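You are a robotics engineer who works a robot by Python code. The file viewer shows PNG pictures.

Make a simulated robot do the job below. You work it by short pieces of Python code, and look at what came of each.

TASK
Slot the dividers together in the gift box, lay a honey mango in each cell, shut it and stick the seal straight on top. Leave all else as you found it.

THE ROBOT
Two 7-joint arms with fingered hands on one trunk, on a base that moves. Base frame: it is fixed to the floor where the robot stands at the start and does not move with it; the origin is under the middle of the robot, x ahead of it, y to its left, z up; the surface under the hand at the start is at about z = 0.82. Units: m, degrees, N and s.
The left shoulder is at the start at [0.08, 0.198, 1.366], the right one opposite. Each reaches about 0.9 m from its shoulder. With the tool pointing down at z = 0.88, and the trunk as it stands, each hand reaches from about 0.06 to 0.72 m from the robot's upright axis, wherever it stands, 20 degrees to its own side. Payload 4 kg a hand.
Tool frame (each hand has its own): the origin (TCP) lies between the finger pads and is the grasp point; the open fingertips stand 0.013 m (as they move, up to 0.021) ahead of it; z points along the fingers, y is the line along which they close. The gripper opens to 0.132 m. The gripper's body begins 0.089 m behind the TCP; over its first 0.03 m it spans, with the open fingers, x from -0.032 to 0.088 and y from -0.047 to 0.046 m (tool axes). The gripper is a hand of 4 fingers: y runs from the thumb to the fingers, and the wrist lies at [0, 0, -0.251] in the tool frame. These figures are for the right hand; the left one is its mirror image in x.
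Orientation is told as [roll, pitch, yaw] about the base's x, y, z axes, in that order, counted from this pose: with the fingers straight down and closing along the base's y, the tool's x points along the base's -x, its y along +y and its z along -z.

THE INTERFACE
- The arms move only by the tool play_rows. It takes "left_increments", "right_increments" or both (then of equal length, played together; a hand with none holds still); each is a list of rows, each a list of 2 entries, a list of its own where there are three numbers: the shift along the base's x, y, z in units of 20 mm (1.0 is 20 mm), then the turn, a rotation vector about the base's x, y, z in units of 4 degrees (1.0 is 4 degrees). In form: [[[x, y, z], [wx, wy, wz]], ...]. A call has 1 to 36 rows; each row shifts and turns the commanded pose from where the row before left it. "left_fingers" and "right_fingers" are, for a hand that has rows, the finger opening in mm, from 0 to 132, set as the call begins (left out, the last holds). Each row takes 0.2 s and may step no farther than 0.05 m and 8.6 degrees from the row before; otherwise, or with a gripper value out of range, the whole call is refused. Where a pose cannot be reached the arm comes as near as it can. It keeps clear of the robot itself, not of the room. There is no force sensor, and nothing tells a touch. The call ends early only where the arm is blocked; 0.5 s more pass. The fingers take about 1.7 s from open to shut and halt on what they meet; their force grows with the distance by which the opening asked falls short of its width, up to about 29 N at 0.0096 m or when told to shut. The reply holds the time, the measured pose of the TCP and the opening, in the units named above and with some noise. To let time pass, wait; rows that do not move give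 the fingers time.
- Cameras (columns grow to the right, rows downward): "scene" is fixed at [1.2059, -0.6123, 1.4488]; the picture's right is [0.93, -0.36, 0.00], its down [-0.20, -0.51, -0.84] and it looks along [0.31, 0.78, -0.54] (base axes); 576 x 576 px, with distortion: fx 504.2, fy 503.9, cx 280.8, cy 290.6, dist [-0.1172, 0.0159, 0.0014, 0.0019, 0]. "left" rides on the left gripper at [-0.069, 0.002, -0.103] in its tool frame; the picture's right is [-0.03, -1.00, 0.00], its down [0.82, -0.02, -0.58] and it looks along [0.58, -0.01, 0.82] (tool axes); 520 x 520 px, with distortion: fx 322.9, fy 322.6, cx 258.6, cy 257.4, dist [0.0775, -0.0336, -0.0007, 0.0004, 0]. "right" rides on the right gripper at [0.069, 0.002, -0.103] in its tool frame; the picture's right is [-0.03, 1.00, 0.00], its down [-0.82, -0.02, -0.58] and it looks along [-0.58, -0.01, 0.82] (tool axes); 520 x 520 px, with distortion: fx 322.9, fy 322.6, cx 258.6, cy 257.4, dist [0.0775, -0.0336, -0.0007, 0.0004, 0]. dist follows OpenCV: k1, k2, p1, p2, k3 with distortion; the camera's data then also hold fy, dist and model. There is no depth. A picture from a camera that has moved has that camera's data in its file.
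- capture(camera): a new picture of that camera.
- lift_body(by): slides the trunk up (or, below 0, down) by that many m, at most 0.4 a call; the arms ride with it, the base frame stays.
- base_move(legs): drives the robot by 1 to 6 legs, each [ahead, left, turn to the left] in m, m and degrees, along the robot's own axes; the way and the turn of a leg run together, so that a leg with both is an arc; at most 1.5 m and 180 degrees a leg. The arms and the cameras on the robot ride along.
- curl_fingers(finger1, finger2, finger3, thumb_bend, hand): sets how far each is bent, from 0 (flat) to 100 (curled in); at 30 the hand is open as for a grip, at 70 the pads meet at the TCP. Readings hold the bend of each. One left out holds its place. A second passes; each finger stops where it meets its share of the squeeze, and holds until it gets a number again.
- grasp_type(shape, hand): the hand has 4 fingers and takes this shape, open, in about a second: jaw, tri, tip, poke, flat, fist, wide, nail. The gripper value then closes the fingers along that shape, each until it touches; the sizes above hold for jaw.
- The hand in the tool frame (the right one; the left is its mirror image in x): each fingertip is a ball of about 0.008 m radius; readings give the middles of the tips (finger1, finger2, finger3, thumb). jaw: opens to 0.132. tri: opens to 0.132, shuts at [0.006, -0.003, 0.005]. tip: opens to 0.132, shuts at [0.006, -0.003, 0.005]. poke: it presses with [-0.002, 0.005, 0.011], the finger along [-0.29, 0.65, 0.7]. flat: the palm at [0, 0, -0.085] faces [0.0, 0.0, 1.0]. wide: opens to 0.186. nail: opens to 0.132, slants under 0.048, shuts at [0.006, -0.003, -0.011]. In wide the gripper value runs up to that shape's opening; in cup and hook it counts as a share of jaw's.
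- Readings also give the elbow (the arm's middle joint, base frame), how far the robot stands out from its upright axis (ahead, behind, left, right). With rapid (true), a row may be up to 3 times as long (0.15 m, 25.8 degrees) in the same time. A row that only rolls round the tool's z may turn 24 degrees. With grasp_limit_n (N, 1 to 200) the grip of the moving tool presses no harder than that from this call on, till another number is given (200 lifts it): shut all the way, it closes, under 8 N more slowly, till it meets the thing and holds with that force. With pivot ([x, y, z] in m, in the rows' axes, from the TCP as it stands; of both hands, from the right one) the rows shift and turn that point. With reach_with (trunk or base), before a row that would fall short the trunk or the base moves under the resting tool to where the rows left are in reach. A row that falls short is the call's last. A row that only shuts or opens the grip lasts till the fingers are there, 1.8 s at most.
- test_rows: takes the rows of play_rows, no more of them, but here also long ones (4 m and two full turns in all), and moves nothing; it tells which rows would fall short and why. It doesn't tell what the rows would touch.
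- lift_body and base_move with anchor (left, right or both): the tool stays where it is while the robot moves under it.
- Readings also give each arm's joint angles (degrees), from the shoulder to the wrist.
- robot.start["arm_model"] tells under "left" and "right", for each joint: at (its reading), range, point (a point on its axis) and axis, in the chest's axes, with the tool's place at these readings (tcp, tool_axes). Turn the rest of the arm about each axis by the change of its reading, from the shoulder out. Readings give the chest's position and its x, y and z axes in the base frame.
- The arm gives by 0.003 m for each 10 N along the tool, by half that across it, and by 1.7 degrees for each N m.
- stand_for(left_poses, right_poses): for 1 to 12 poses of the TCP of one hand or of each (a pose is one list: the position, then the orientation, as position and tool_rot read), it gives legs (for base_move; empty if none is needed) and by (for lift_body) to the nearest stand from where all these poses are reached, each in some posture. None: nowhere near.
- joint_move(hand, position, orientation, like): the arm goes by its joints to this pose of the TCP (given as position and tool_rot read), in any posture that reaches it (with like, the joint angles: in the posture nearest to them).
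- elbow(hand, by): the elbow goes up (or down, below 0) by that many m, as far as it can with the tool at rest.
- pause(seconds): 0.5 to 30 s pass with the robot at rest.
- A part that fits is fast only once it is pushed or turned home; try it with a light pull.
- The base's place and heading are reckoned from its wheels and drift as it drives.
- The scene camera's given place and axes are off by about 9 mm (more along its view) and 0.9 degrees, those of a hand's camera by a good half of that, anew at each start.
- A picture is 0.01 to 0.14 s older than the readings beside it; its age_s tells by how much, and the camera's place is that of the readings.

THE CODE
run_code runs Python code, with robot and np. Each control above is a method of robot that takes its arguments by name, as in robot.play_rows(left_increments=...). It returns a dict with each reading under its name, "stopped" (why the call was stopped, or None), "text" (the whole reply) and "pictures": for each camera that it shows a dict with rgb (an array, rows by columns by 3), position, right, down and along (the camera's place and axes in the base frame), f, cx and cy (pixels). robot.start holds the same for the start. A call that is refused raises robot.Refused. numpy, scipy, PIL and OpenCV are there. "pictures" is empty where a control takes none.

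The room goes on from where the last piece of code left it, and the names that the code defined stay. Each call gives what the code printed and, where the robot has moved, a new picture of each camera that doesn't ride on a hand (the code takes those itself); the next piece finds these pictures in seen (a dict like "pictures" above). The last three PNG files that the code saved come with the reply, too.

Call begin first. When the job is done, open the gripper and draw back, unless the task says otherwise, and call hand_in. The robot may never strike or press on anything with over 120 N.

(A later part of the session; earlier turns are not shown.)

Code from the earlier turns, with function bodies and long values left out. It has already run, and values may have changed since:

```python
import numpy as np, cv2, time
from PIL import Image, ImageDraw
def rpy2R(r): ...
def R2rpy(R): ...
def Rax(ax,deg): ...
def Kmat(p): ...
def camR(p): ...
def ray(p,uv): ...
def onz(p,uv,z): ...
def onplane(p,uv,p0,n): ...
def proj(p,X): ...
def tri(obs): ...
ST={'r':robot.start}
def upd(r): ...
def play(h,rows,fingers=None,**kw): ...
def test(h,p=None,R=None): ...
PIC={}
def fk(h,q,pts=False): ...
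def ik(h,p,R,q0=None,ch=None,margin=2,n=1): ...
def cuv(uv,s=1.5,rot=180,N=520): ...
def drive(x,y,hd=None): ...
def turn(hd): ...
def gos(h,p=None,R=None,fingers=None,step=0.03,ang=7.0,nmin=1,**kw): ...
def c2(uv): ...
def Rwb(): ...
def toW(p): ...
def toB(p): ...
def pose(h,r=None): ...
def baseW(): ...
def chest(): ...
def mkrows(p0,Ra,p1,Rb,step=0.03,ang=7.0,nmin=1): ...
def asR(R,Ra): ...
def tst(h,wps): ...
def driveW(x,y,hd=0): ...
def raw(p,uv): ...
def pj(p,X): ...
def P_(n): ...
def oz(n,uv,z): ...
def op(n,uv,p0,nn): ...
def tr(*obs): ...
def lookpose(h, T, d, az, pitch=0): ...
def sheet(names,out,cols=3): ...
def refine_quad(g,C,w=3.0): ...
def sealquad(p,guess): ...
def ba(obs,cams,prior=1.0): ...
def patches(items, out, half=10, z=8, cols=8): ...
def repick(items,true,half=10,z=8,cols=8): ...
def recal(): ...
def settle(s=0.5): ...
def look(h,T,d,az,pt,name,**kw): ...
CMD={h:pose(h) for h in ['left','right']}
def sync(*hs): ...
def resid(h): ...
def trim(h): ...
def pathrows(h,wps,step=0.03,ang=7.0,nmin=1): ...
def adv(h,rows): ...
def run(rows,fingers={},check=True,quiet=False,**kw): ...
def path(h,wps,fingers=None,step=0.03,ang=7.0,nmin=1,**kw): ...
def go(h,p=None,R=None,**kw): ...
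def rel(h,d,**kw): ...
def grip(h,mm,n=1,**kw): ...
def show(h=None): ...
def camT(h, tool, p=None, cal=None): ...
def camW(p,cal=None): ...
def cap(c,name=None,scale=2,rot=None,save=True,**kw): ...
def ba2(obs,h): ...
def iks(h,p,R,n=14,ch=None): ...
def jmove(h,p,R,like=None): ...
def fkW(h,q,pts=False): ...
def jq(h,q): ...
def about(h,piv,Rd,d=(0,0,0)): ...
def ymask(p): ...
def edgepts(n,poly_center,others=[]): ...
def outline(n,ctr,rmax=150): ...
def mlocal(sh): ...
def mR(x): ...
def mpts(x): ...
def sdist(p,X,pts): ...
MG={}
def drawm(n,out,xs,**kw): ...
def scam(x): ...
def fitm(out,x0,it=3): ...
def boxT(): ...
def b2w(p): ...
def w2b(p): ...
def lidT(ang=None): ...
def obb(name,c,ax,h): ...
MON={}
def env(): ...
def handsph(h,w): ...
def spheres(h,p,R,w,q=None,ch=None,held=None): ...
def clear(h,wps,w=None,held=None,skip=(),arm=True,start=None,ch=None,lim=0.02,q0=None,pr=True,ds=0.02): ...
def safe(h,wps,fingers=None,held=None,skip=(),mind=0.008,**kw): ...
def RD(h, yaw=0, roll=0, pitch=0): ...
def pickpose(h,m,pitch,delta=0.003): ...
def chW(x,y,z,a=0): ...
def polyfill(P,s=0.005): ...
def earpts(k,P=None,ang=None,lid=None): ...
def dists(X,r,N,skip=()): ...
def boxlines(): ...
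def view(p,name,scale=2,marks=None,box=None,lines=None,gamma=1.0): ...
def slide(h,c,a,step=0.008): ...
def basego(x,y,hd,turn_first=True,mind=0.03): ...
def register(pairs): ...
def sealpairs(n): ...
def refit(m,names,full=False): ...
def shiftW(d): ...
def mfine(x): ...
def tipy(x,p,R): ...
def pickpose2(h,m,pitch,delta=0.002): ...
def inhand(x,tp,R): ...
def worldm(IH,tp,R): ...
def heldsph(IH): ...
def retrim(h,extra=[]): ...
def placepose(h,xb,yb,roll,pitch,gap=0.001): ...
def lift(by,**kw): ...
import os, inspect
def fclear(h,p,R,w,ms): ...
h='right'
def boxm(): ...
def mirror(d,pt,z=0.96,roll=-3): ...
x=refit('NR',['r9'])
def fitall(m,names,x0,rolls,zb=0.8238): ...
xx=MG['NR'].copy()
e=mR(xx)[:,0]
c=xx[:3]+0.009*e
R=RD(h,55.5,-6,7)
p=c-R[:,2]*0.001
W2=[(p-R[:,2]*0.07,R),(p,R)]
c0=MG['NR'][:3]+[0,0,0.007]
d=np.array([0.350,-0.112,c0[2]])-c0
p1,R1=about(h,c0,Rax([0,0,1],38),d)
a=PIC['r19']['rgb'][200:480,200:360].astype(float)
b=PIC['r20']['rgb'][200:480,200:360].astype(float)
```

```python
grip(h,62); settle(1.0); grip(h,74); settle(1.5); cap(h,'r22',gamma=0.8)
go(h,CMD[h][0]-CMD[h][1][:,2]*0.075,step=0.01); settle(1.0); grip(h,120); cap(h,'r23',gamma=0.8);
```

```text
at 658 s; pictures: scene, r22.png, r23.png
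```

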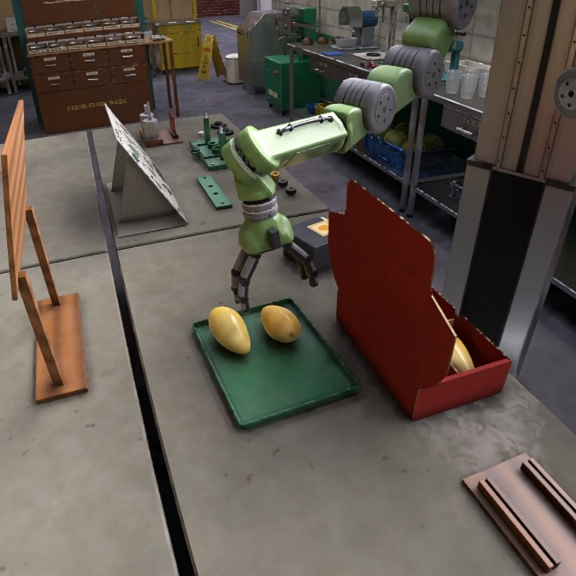

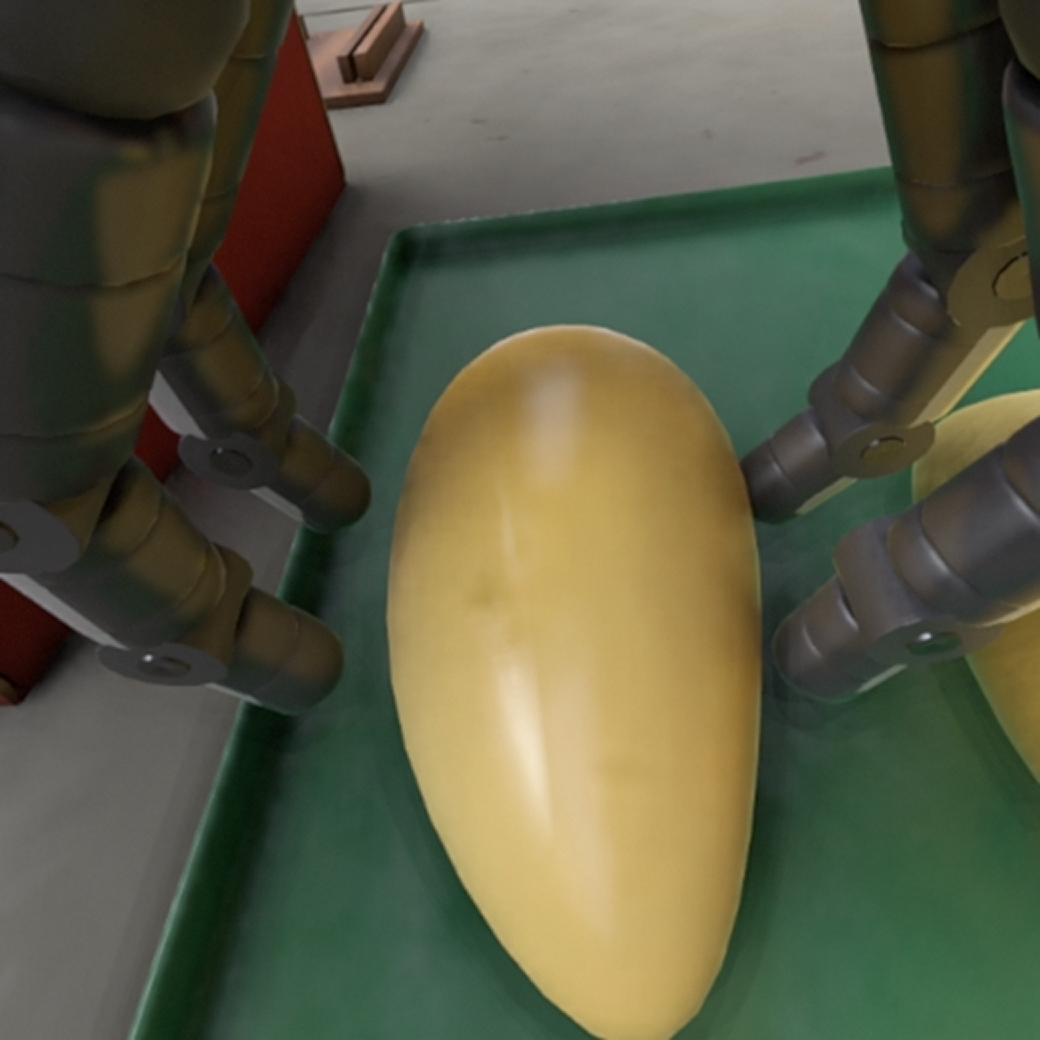

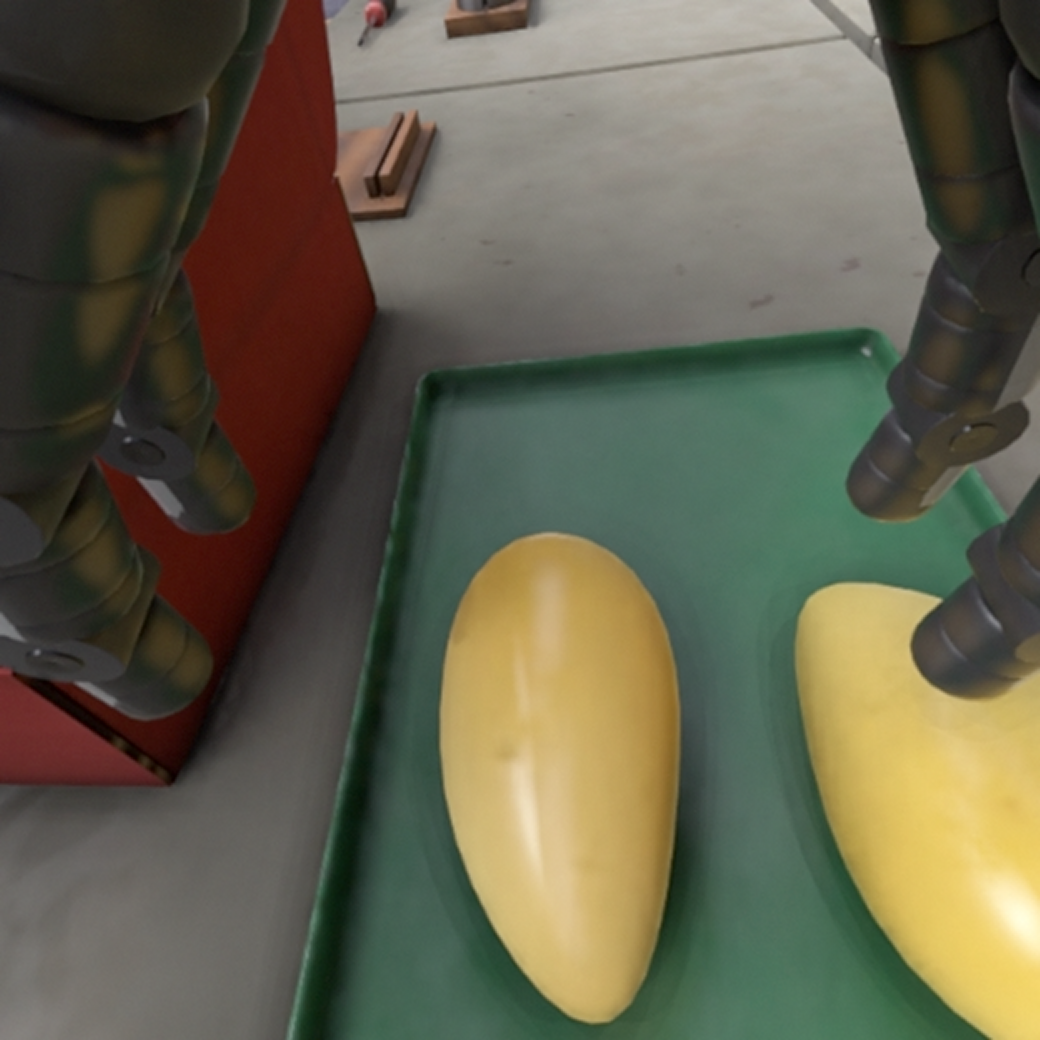

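```python
MON.pop('NR',None)
safe(h,[((0.352,-0.115,0.94),RD(h,4,-7,-2))]); settle(); cap(h,'r24',save=False)
x0=MG['NR'].copy(); x0[:6]=[0.351,-0.112,0.855,20,-7,93.5]; x0[6:]=x[6:]
MG['NR']=fitall('NR',['r22','r23','r24'],x0,(-70,-20,30,80)); MON['NR']=mpts(MG['NR']); print(mfine(MG['NR']).min(0),mfine(MG['NR']).max(0))
drawm('r24','r24',[MG['NR'],MG['FR']],gamma=0.8); drawm('r22','r22',[MG['NR']],gamma=0.8)
```

```text
right near {} 
-70 2.09 [  0.3517  -0.1098   0.8539 -64.5733  -6.001   92.6391   0.061    0.0328   0.0322   0.2072   0.0131   0.0034  -0.0056]
-20 1.99 [  0.3517  -0.1101   0.8531 -16.1631  -7.9823  93.0446   0.0602   0.0327   0.0289   0.2054   0.0045  -0.0024  -0.0011]
30 2.12 [ 0.3519 -0.1096  0.8538 21.1958 -6.1913 92.3593  0.061   0.0325  0.0319  0.2119  0.023  -0.0051 -0.0035]
80 2.01 [ 0.3518 -0.1099  0.8534 71.569  -7.176  92.8063  0.0606  0.0308  0.0326  0.2042  0.012  -0.0035  0.0019]
[ 0.3181 -0.1695  0.8241] [ 0.3843 -0.0501  0.8851]
at 661 s; pictures: scene, r24.png, r22.png
```

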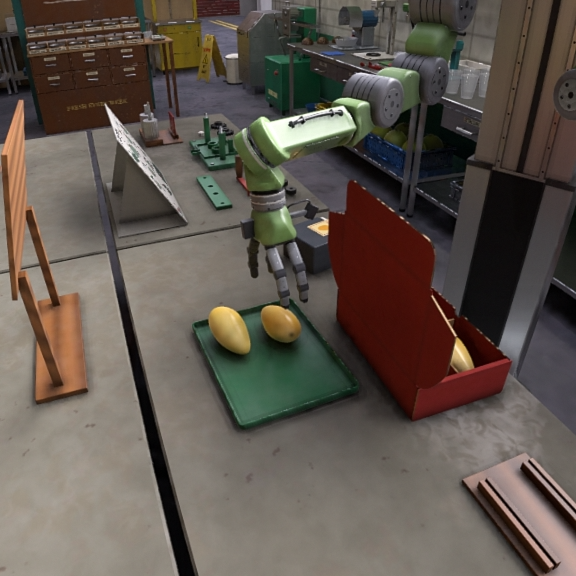

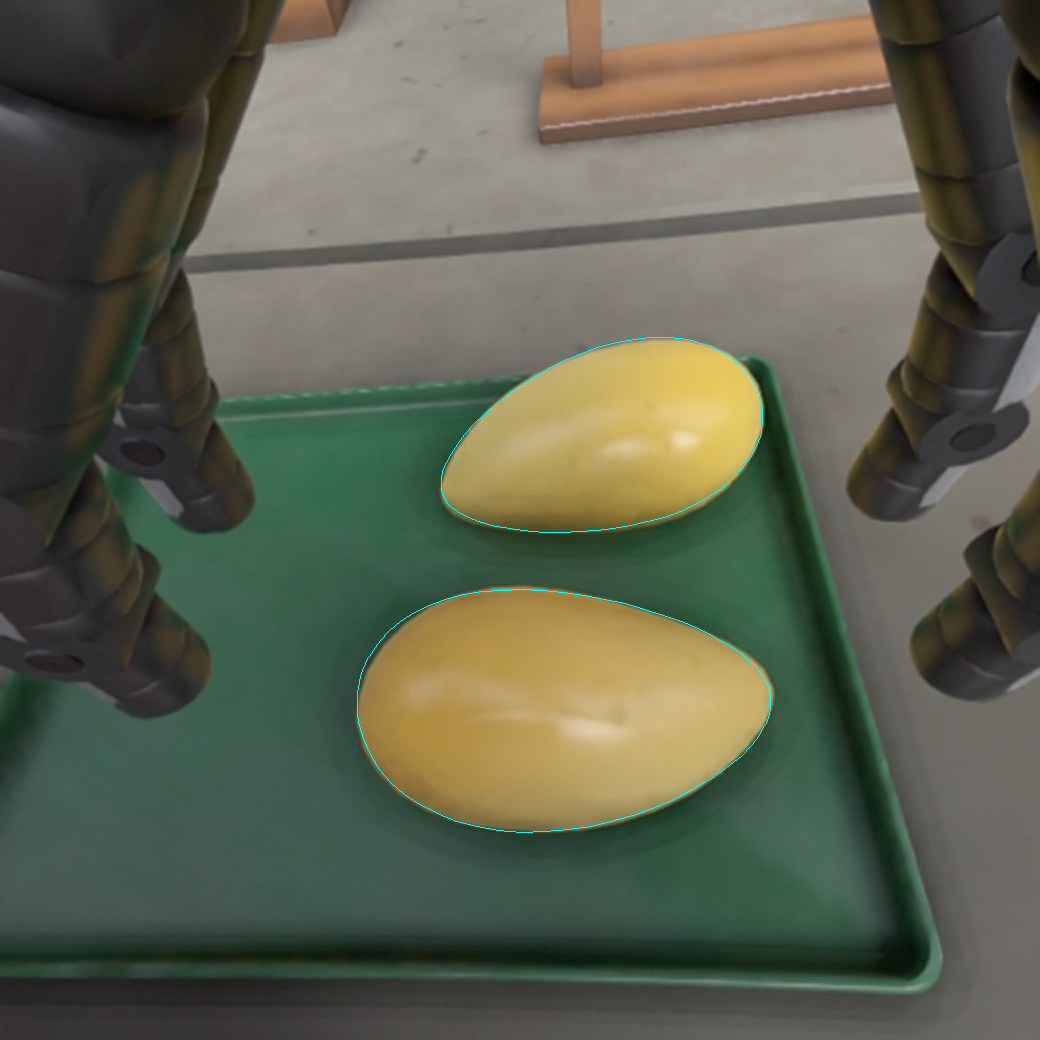

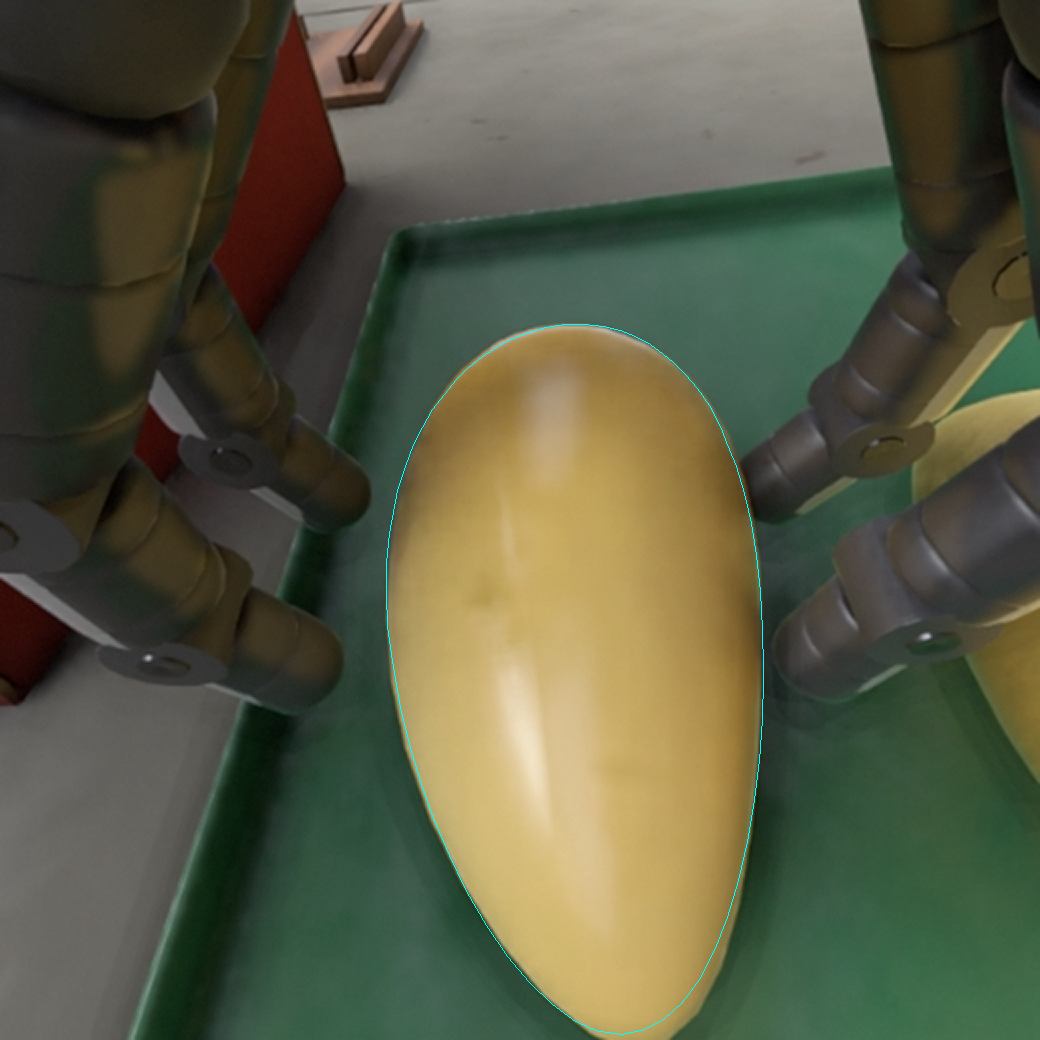

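```python
p,R=pickpose2(h,'NR',-2,-0.007); print(p,R2rpy(R))
X,r,N=spheres(h,p,R,110); print(X[np.argsort(X[:,2])[:2]],fclear(h,p,R,110,['NR','FR'])); clear(h,[(p+[0,0,0.06],R),(p,R)],110,skip=('tray',))
grip(h,112); go(h,p+[0,0,0.06],R); go(h,p+[0,0,0.03],R,step=0.015); go(h,p,R,step=0.006); settle(); show('right')
cap(h,'r25',save=False); drawm('r25','r25',[MG['NR']],gamma=0.8)
for w in (103,97,92):
    grip(h,w,grasp_limit_n=14); settle(); print(w,ST['r']['right_gripper_width'],ST['r']['right_bend'])
cap(h,'r26',save=False); drawm('r26','r26',[MG['NR']],gamma=0.8)
```

```text
tips y [ 0.06 -0.06  0.06 -0.06] adj [0.0292 0.3195 0.1521]
[ 0.3533 -0.1075  0.852 ] [7.9818 2.0017 3.1717]
[[ 0.3742 -0.1681  0.8377]
 [ 0.3383 -0.1701  0.839 ]] {'NR': np.float64(1.2), 'FR': np.float64(42.9)}
right near {'table': (10, 'finger', 1), 'NR': (1, 'finger', 1)} 
right [ 0.3554 -0.108   0.8521] [8.  2.3 3.5] w 0.1109 bend [36.0, 36.0, 36.0, 37.0] res [ 2.1 -0.5  0.1  0.   0.3  0.3] q [3.4, 34.2, 26.1, 18.3, 36.3, -92.9, -42.3]
103 0.1026 [39.0, 39.0, 39.0, 39.0]
97 0.0914 [42.0, 43.0, 42.0, 42.0]
92 0.0926 [41.0, 43.0, 42.0, 42.0]
at 670 s; pictures: scene, r25.png, r26.png
```

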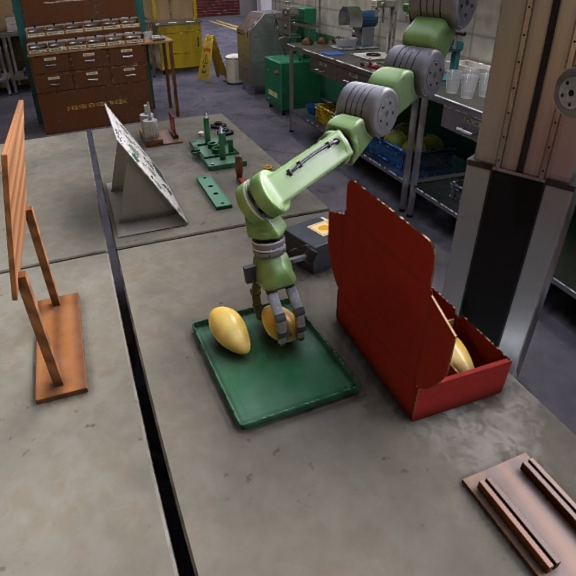

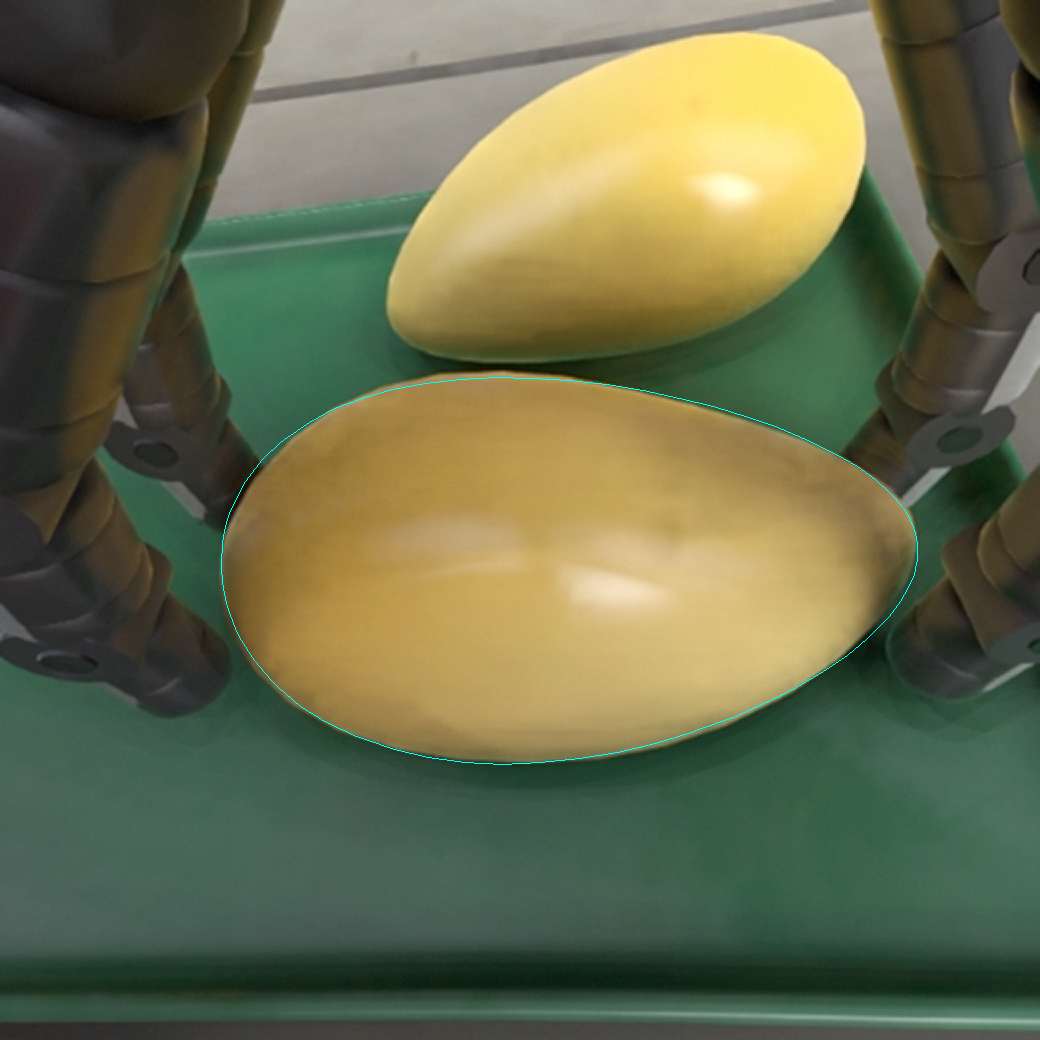

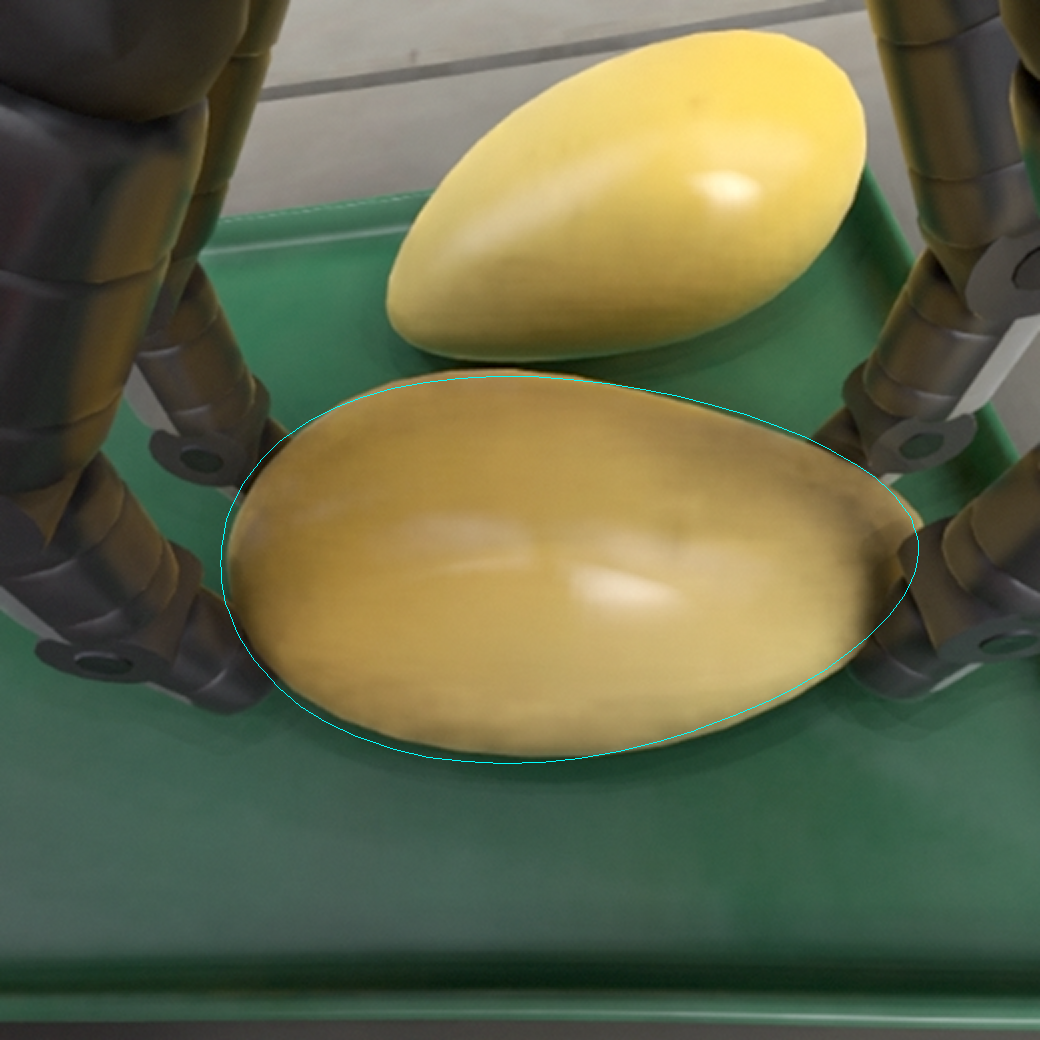

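```python
MG['NR']=refit('NR',['r26']); IH=inhand(MG['NR'],*PIC['r26']['best']); print(IH[0])
rel(h,[0,0,0.012],step=0.003); settle(1.5); show('right')
cap(h,'r27',save=False); drawm('r27','r27',[worldm(IH,*PIC['r27']['best'])],gamma=0.8)
```

```text
NR moved mm [ 0.3 -2.4  0. ] ang [-14.   -9.1  89.4] shape [ 0.0613  0.0322  0.0287  0.2457 -0.0217 -0.0003 -0.0008] n [48]
[ 0.0028 -0.0044 -0.0021]
right [ 0.3545 -0.1067  0.865 ] [8.  2.2 3.2] w 0.0924 bend [41.0, 43.0, 43.0, 42.0] res [ 1.2  0.8  1.   0.   0.2 -0. ] q [3.4, 31.7, 30.3, 18.8, 37.5, -95.9, -40.6]
at 674 s; pictures: scene, r27.png
```

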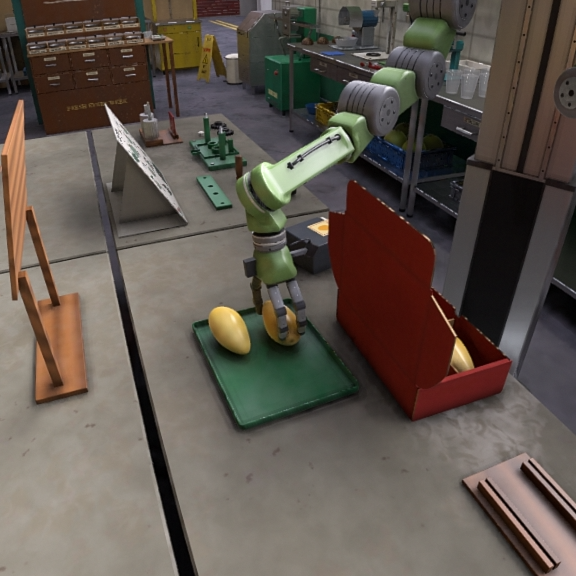

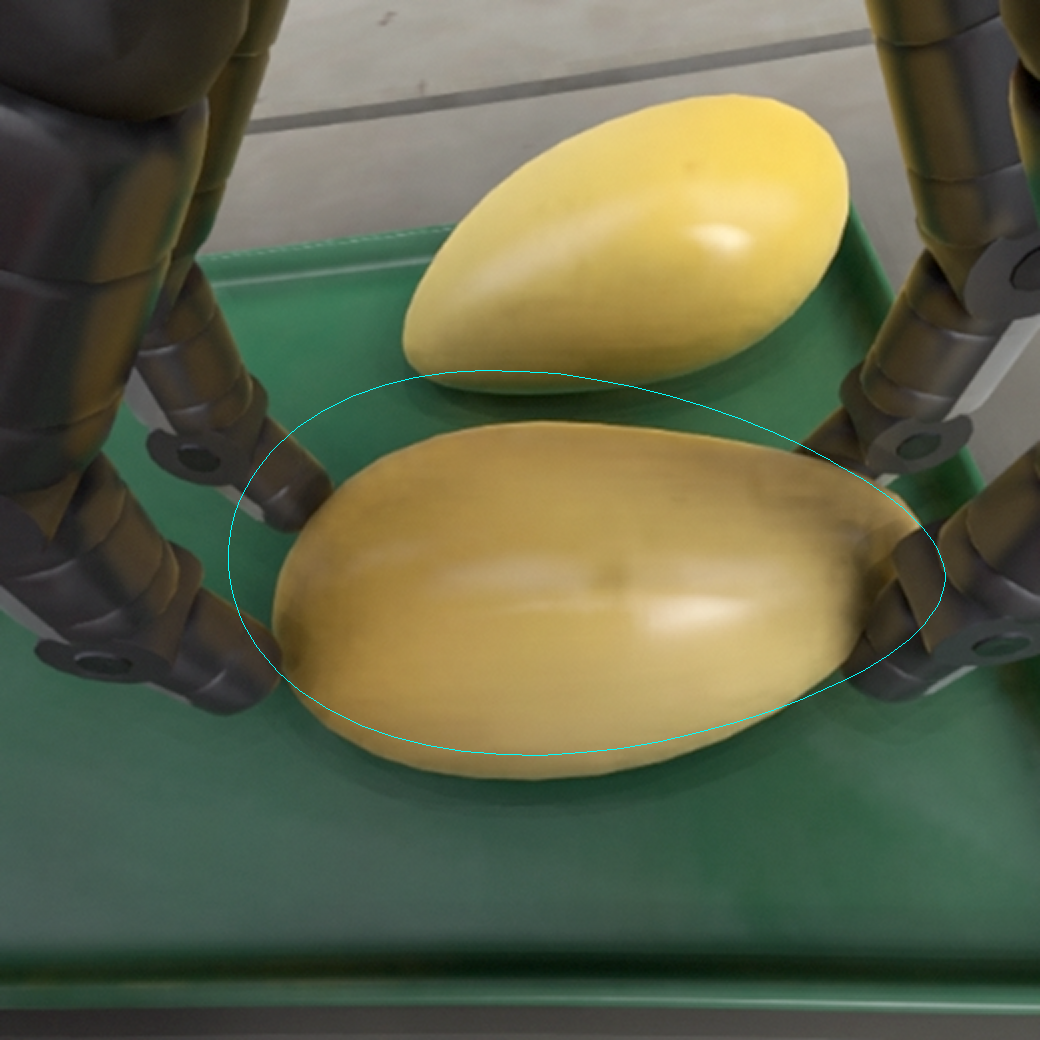

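```python
go(h,CMD[h][0]-[0,0,0.012],CMD[h][1],fingers=101,step=0.003); grip(h,110); settle(1.5); show('right')
cap(h,'r28',save=False); MG['NR']=refit('NR',['r28'],full=True); drawm('r28','r28',[MG['NR']],gamma=0.8)
print([k for k in PIC if k.startswith('l')][-30:])
```

```text
right [ 0.3533 -0.1074  0.8524] [8.  2.2 3.3] w 0.1089 bend [37.0, 37.0, 37.0, 38.0] res [-0.1  0.1  0.4  0.   0.2  0.1] q [3.4, 33.8, 26.7, 18.3, 36.4, -93.2, -42.2]
NR moved mm [ 1.4 -4.9 -1. ] ang [-22.2 -16.9  98.1] shape [ 0.0615  0.0318  0.0287  0.2243 -0.027   0.     -0.0012] n [52]
['left_shut', 'l_now', 'l_now2']
at 678 s; pictures: scene, r28.png
```

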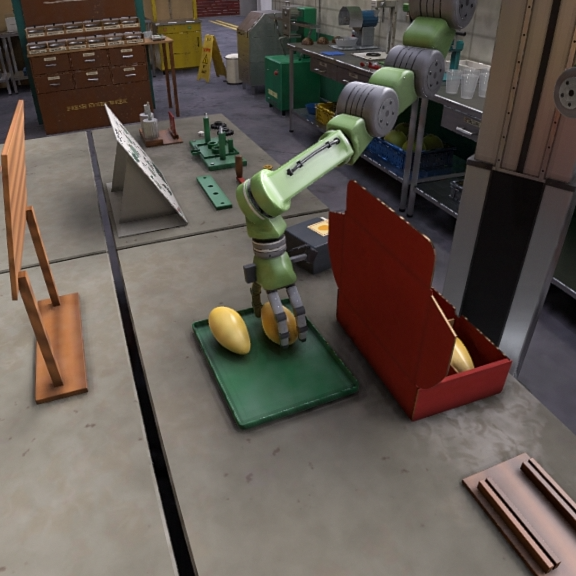

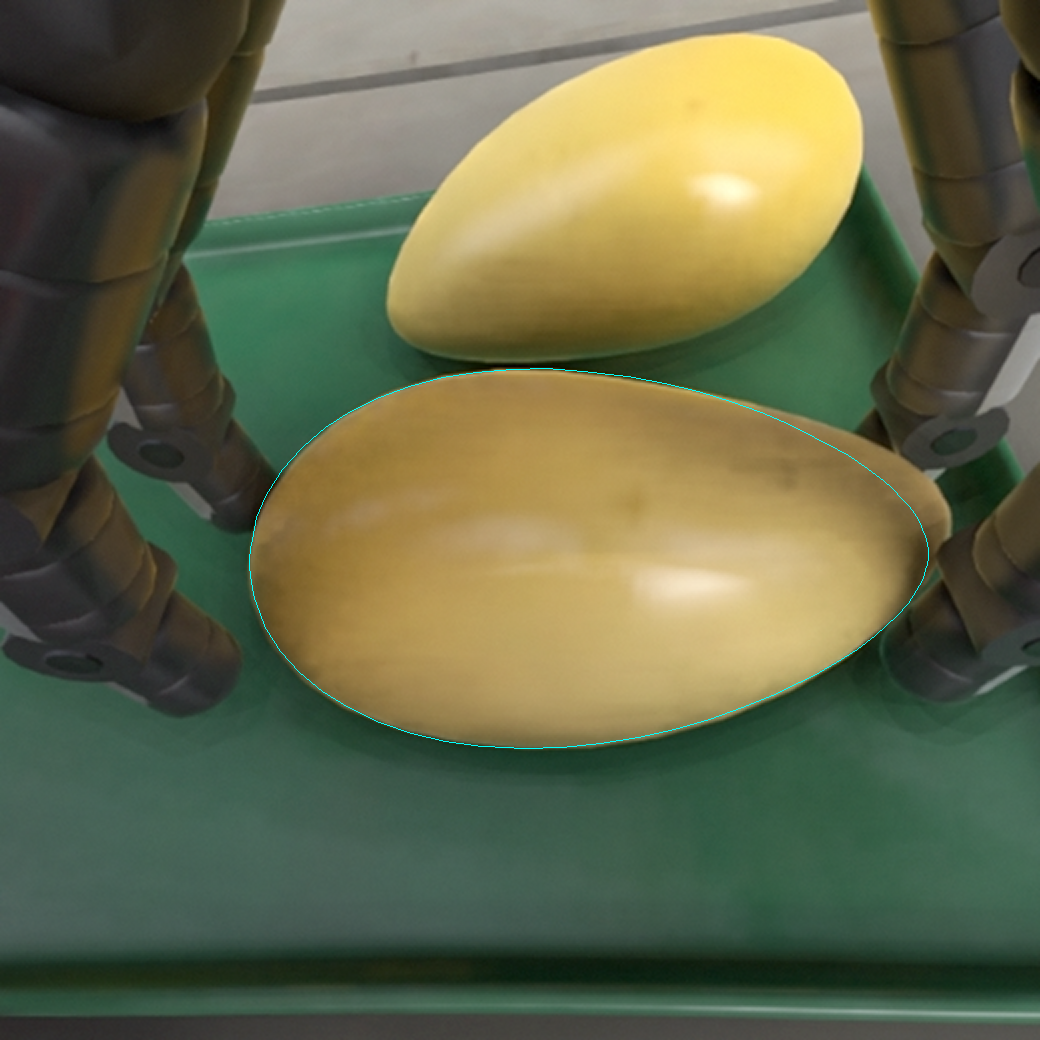

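```python
grip(h,126); settle(1.0); cap(h,'r29',save=False); rel(h,[0,0,0.075],step=0.012); settle(); cap(h,'r30',save=False)
x0=MG['NR'].copy(); x0[3:6]=[-16,-7,93]; x0[6:]=[0.0602,0.0327,0.0295,0.205,0.0045,-0.001,-0.001]
MG['NR']=fitall('NR',['r29','r30'],x0,(-20,)); drawm('r30','r30',[MG['NR']],gamma=0.8)
K=[k for k in PIC if PIC[k].get('cam')=='left']; 
for k in K[-32:]:
    t=PIC[k].get('tips'); print(k,np.round(PIC[k]['tool'][0],3),round(np.linalg.norm(t[0]-t[3])*1000-16),round(np.linalg.norm(t[1]-t[2])*1000-16),end=' | ')
```

```text
-20 2.36 [  0.3544  -0.1139   0.851  -19.6495  -7.0926  92.4462   0.0611   0.0333   0.0275   0.2158  -0.0189  -0.0026   0.0007]
p1 [0.345 0.016 0.965] 120 119 | p2 [0.339 0.017 0.911] 120 119 | p3 [0.338 0.017 0.86 ] 120 119 | p4 [0.338 0.016 0.858] 86 88 | p5 [0.338 0.016 0.866] 85 87 | p60 [0.338 0.016 0.866] 85 87 | p61 [0.338 0.016 0.866] 85 87 | p62 [0.338 0.016 0.866] 85 87 | q1 [ 0.093 -0.038  0.962] 84 87 | q3 [ 0.096 -0.039  0.898] 84 86 | q5l [ 0.097 -0.038  0.872] 84 86 | q6 [ 0.097 -0.039  0.859] 84 86 | q8 [ 0.097 -0.04   0.859] 96 97 | q9 [ 0.096 -0.039  0.869] 101 101 | q11 [ 0.104 -0.03   0.953] 121 120 | q13 [ 0.179 -0.111  0.878] -2 -3 | q14 [ 0.126 -0.04   0.955] 120 120 | t1 [0.433 0.029 0.911] 120 120 | t2 [0.442 0.022 0.856] 109 109 | t3 [0.441 0.024 0.855] 90 99 | t4 [0.442 0.021 0.867] 78 91 | t5 [0.44  0.023 0.87 ] 116 116 | t6 [0.432 0.026 0.895] 116 116 | t7 [0.442 0.023 0.87 ] 78 89 | u1 [ 0.148 -0.032  0.95 ] 76 89 | u3 [ 0.179 -0.036  0.889] 76 89 | u5 [ 0.179 -0.038  0.858] 76 89 | u6 [ 0.177 -0.036  0.855] 100 99 | u7 [ 0.176 -0.036  0.868] 100 100 | u9 [ 0.124 -0.041  0.955] 121 120 | l_now [ 0.124 -0.041  0.955] 121 120 | l_now2 [ 0.124 -0.041  0.955] 121 120 |
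at 683 s; pictures: scene, r30.png
```

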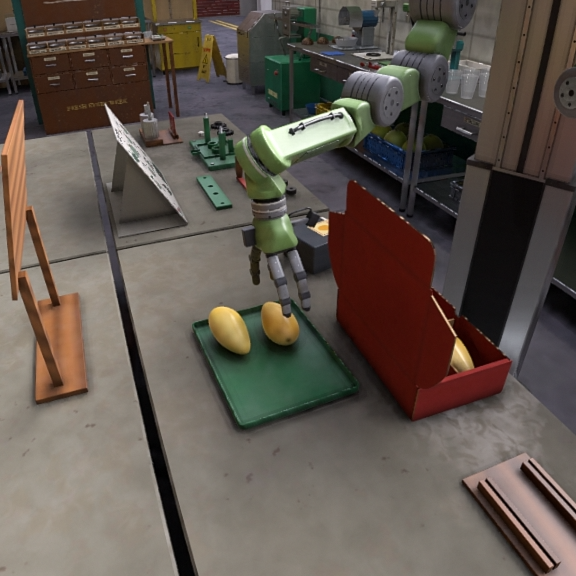

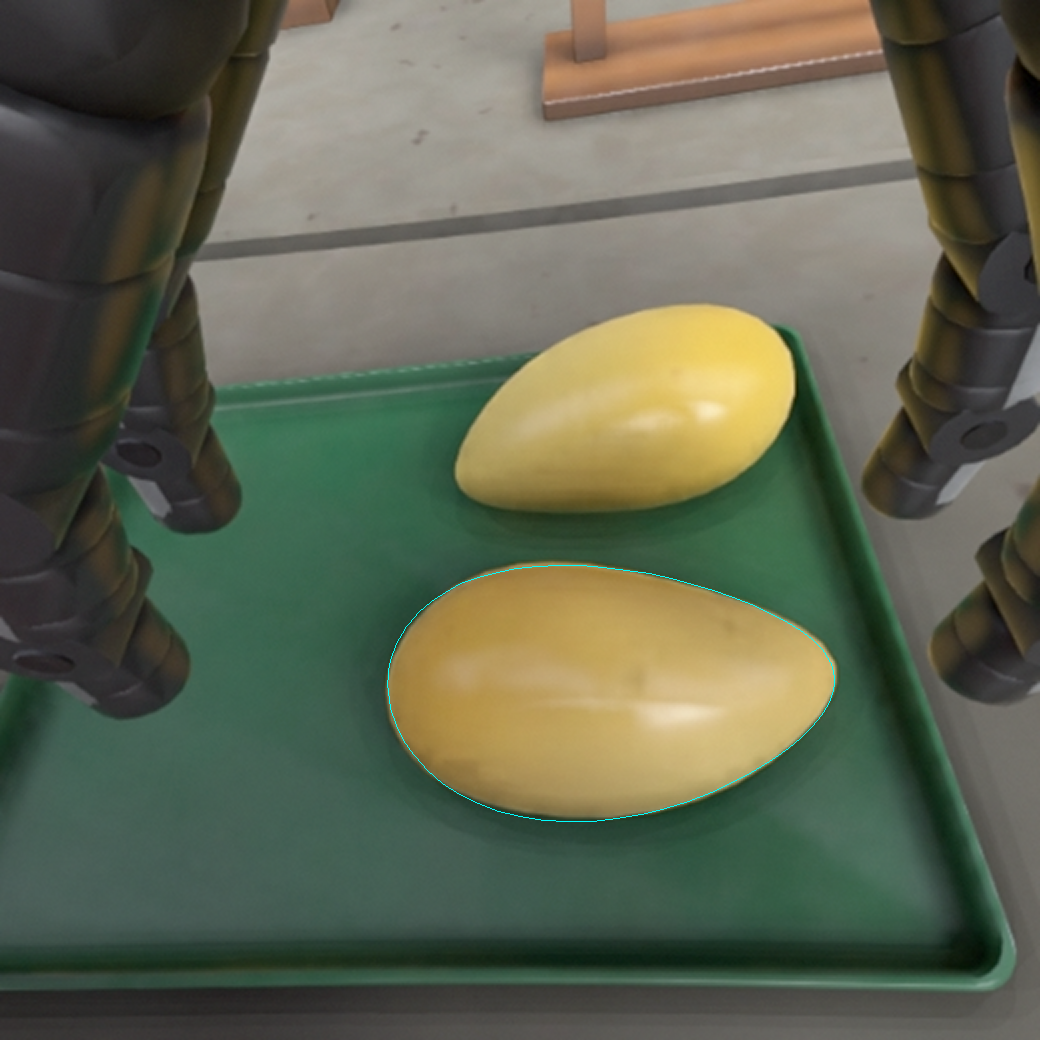

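```python
ims=[view(PIC[k],'tmp',gamma=0.8).resize((520,520)) for k in ['p3','p5','t3','t7','r25','r29']]
S=Image.new('RGB',(1560,1040))
for i,im in enumerate(ims): S.paste(im,((i%3)*520,(i//3)*520))
os.remove('tmp.png'); S.save('cmp.png')
for k in ['p5','t3','t7','r11','r26']: print(k,np.round(R2rpy(PIC[k]['tool'][1]),1),np.round(PIC[k]['tool'][0],4))
```

```text
p5 [  10.1   -3.  -169. ] [0.3376 0.0162 0.8658]
t3 [   7.4    8.1 -171.6] [0.4411 0.0243 0.8554]
t7 [   7.2    7.9 -171.6] [0.4418 0.0229 0.8695]
r11 [ 8.5  2.  10.5] [ 0.3631 -0.1175  0.8551]
r26 [8.  2.2 3.2] [ 0.3554 -0.1079  0.8517]
at 683 s; pictures: cmp.png
```

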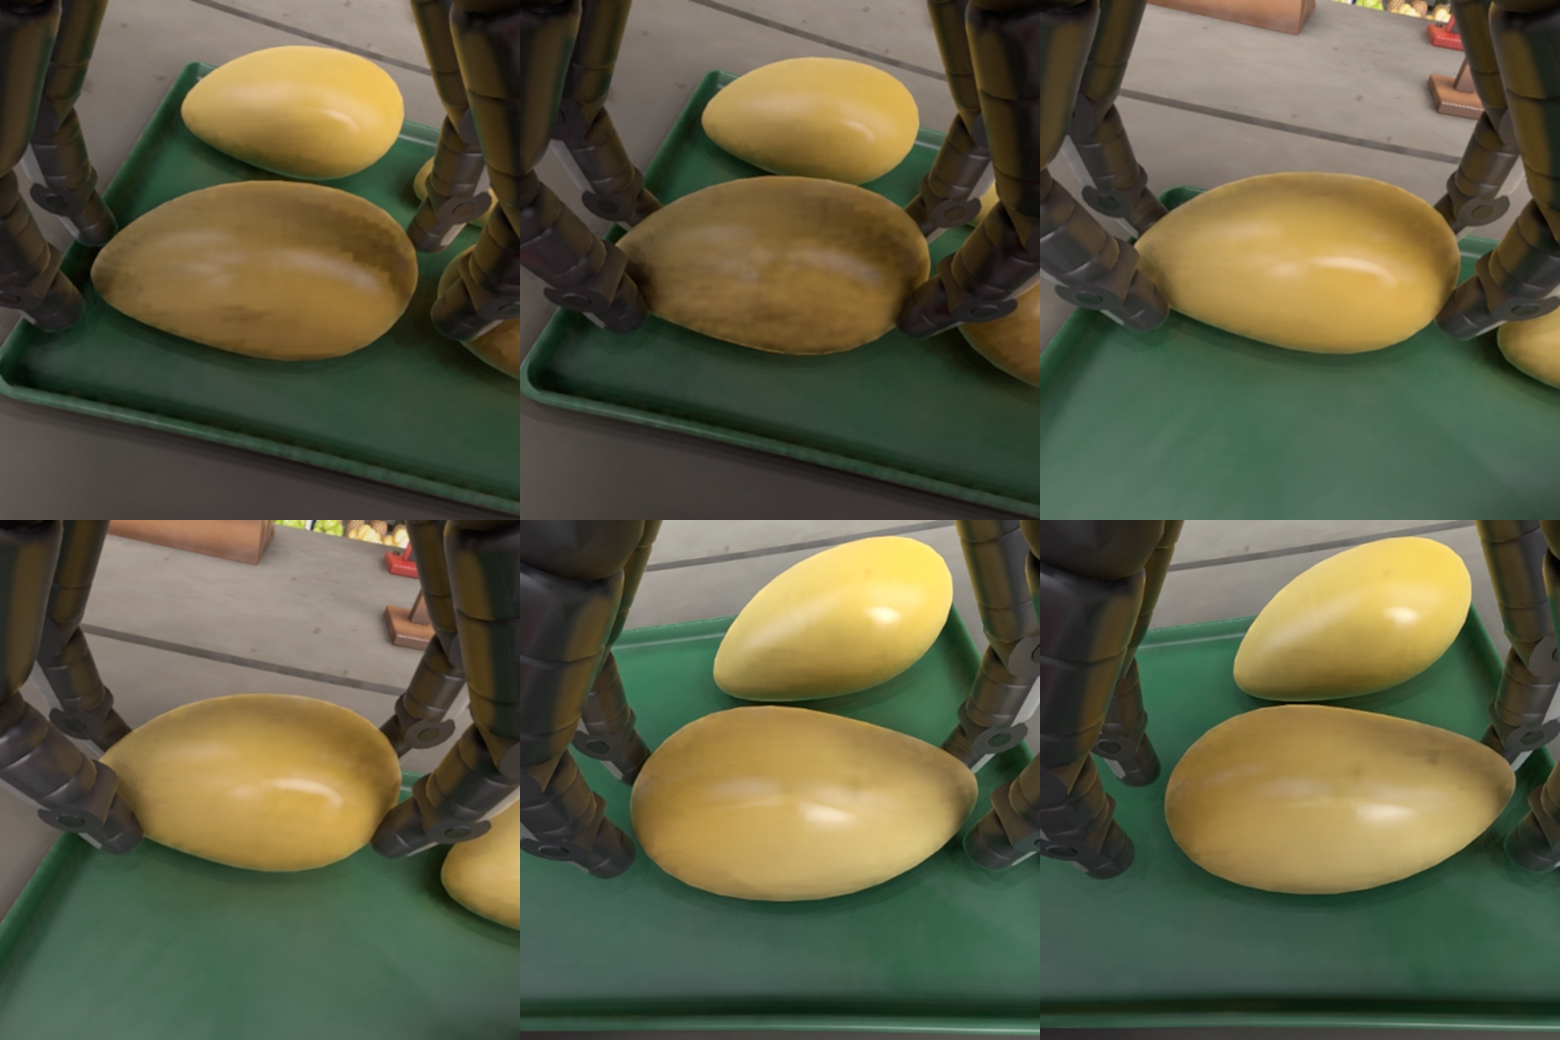

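```python
xx=MG['NR'].copy(); xx[2]=0.8525; MG['NR']=xx; MON['NR']=mpts(xx)
p,R=pickpose2(h,'NR',-2,-0.007); p=p+R@[0,-0.002,0]; print(p,R2rpy(R))
X,r,N=spheres(h,p,R,112); print(X[np.argsort(X[:,2])[:2]],fclear(h,p,R,112,['NR','FR']))
grip(h,114); go(h,p+[0,0,0.06],R); go(h,p+[0,0,0.03],R,step=0.015); go(h,p,R,step=0.006); settle(); show('right')
cap(h,'r31',save=False); drawm('r31','r31',[MG['NR']],gamma=0.8)
for w in (100,88,80):
    grip(h,w,grasp_limit_n=12); settle(); print(w,ST['r']['right_gripper_width'],ST['r']['right_bend'])
cap(h,'r32',save=False); drawm('r32','r32',[MG['NR']],gamma=0.8)
```

```text
tips y [ 0.0599 -0.0599  0.0599 -0.0599] adj [0.9667 0.6776 0.0893]
[ 0.3552 -0.113   0.8513] [7.0938 1.9957 2.6045]
[[ 0.3756 -0.1751  0.8378]
 [ 0.3397 -0.1767  0.8391]] {'NR': np.float64(0.6), 'FR': np.float64(44.2)}
right [ 0.3556 -0.114   0.8513] [7.3 2.1 2.8] w 0.1133 bend [35.0, 35.0, 35.0, 36.0] res [ 0.4 -0.9 -0.   0.2  0.1  0.2] q [3.7, 33.4, 27.3, 17.8, 35.5, -93.0, -41.9]
100 0.1014 [39.0, 39.0, 39.0, 39.0]
88 0.0894 [43.0, 43.0, 42.0, 42.0]
80 0.0839 [45.0, 45.0, 46.0, 44.0]
at 693 s; pictures: scene, r31.png, r32.png
```

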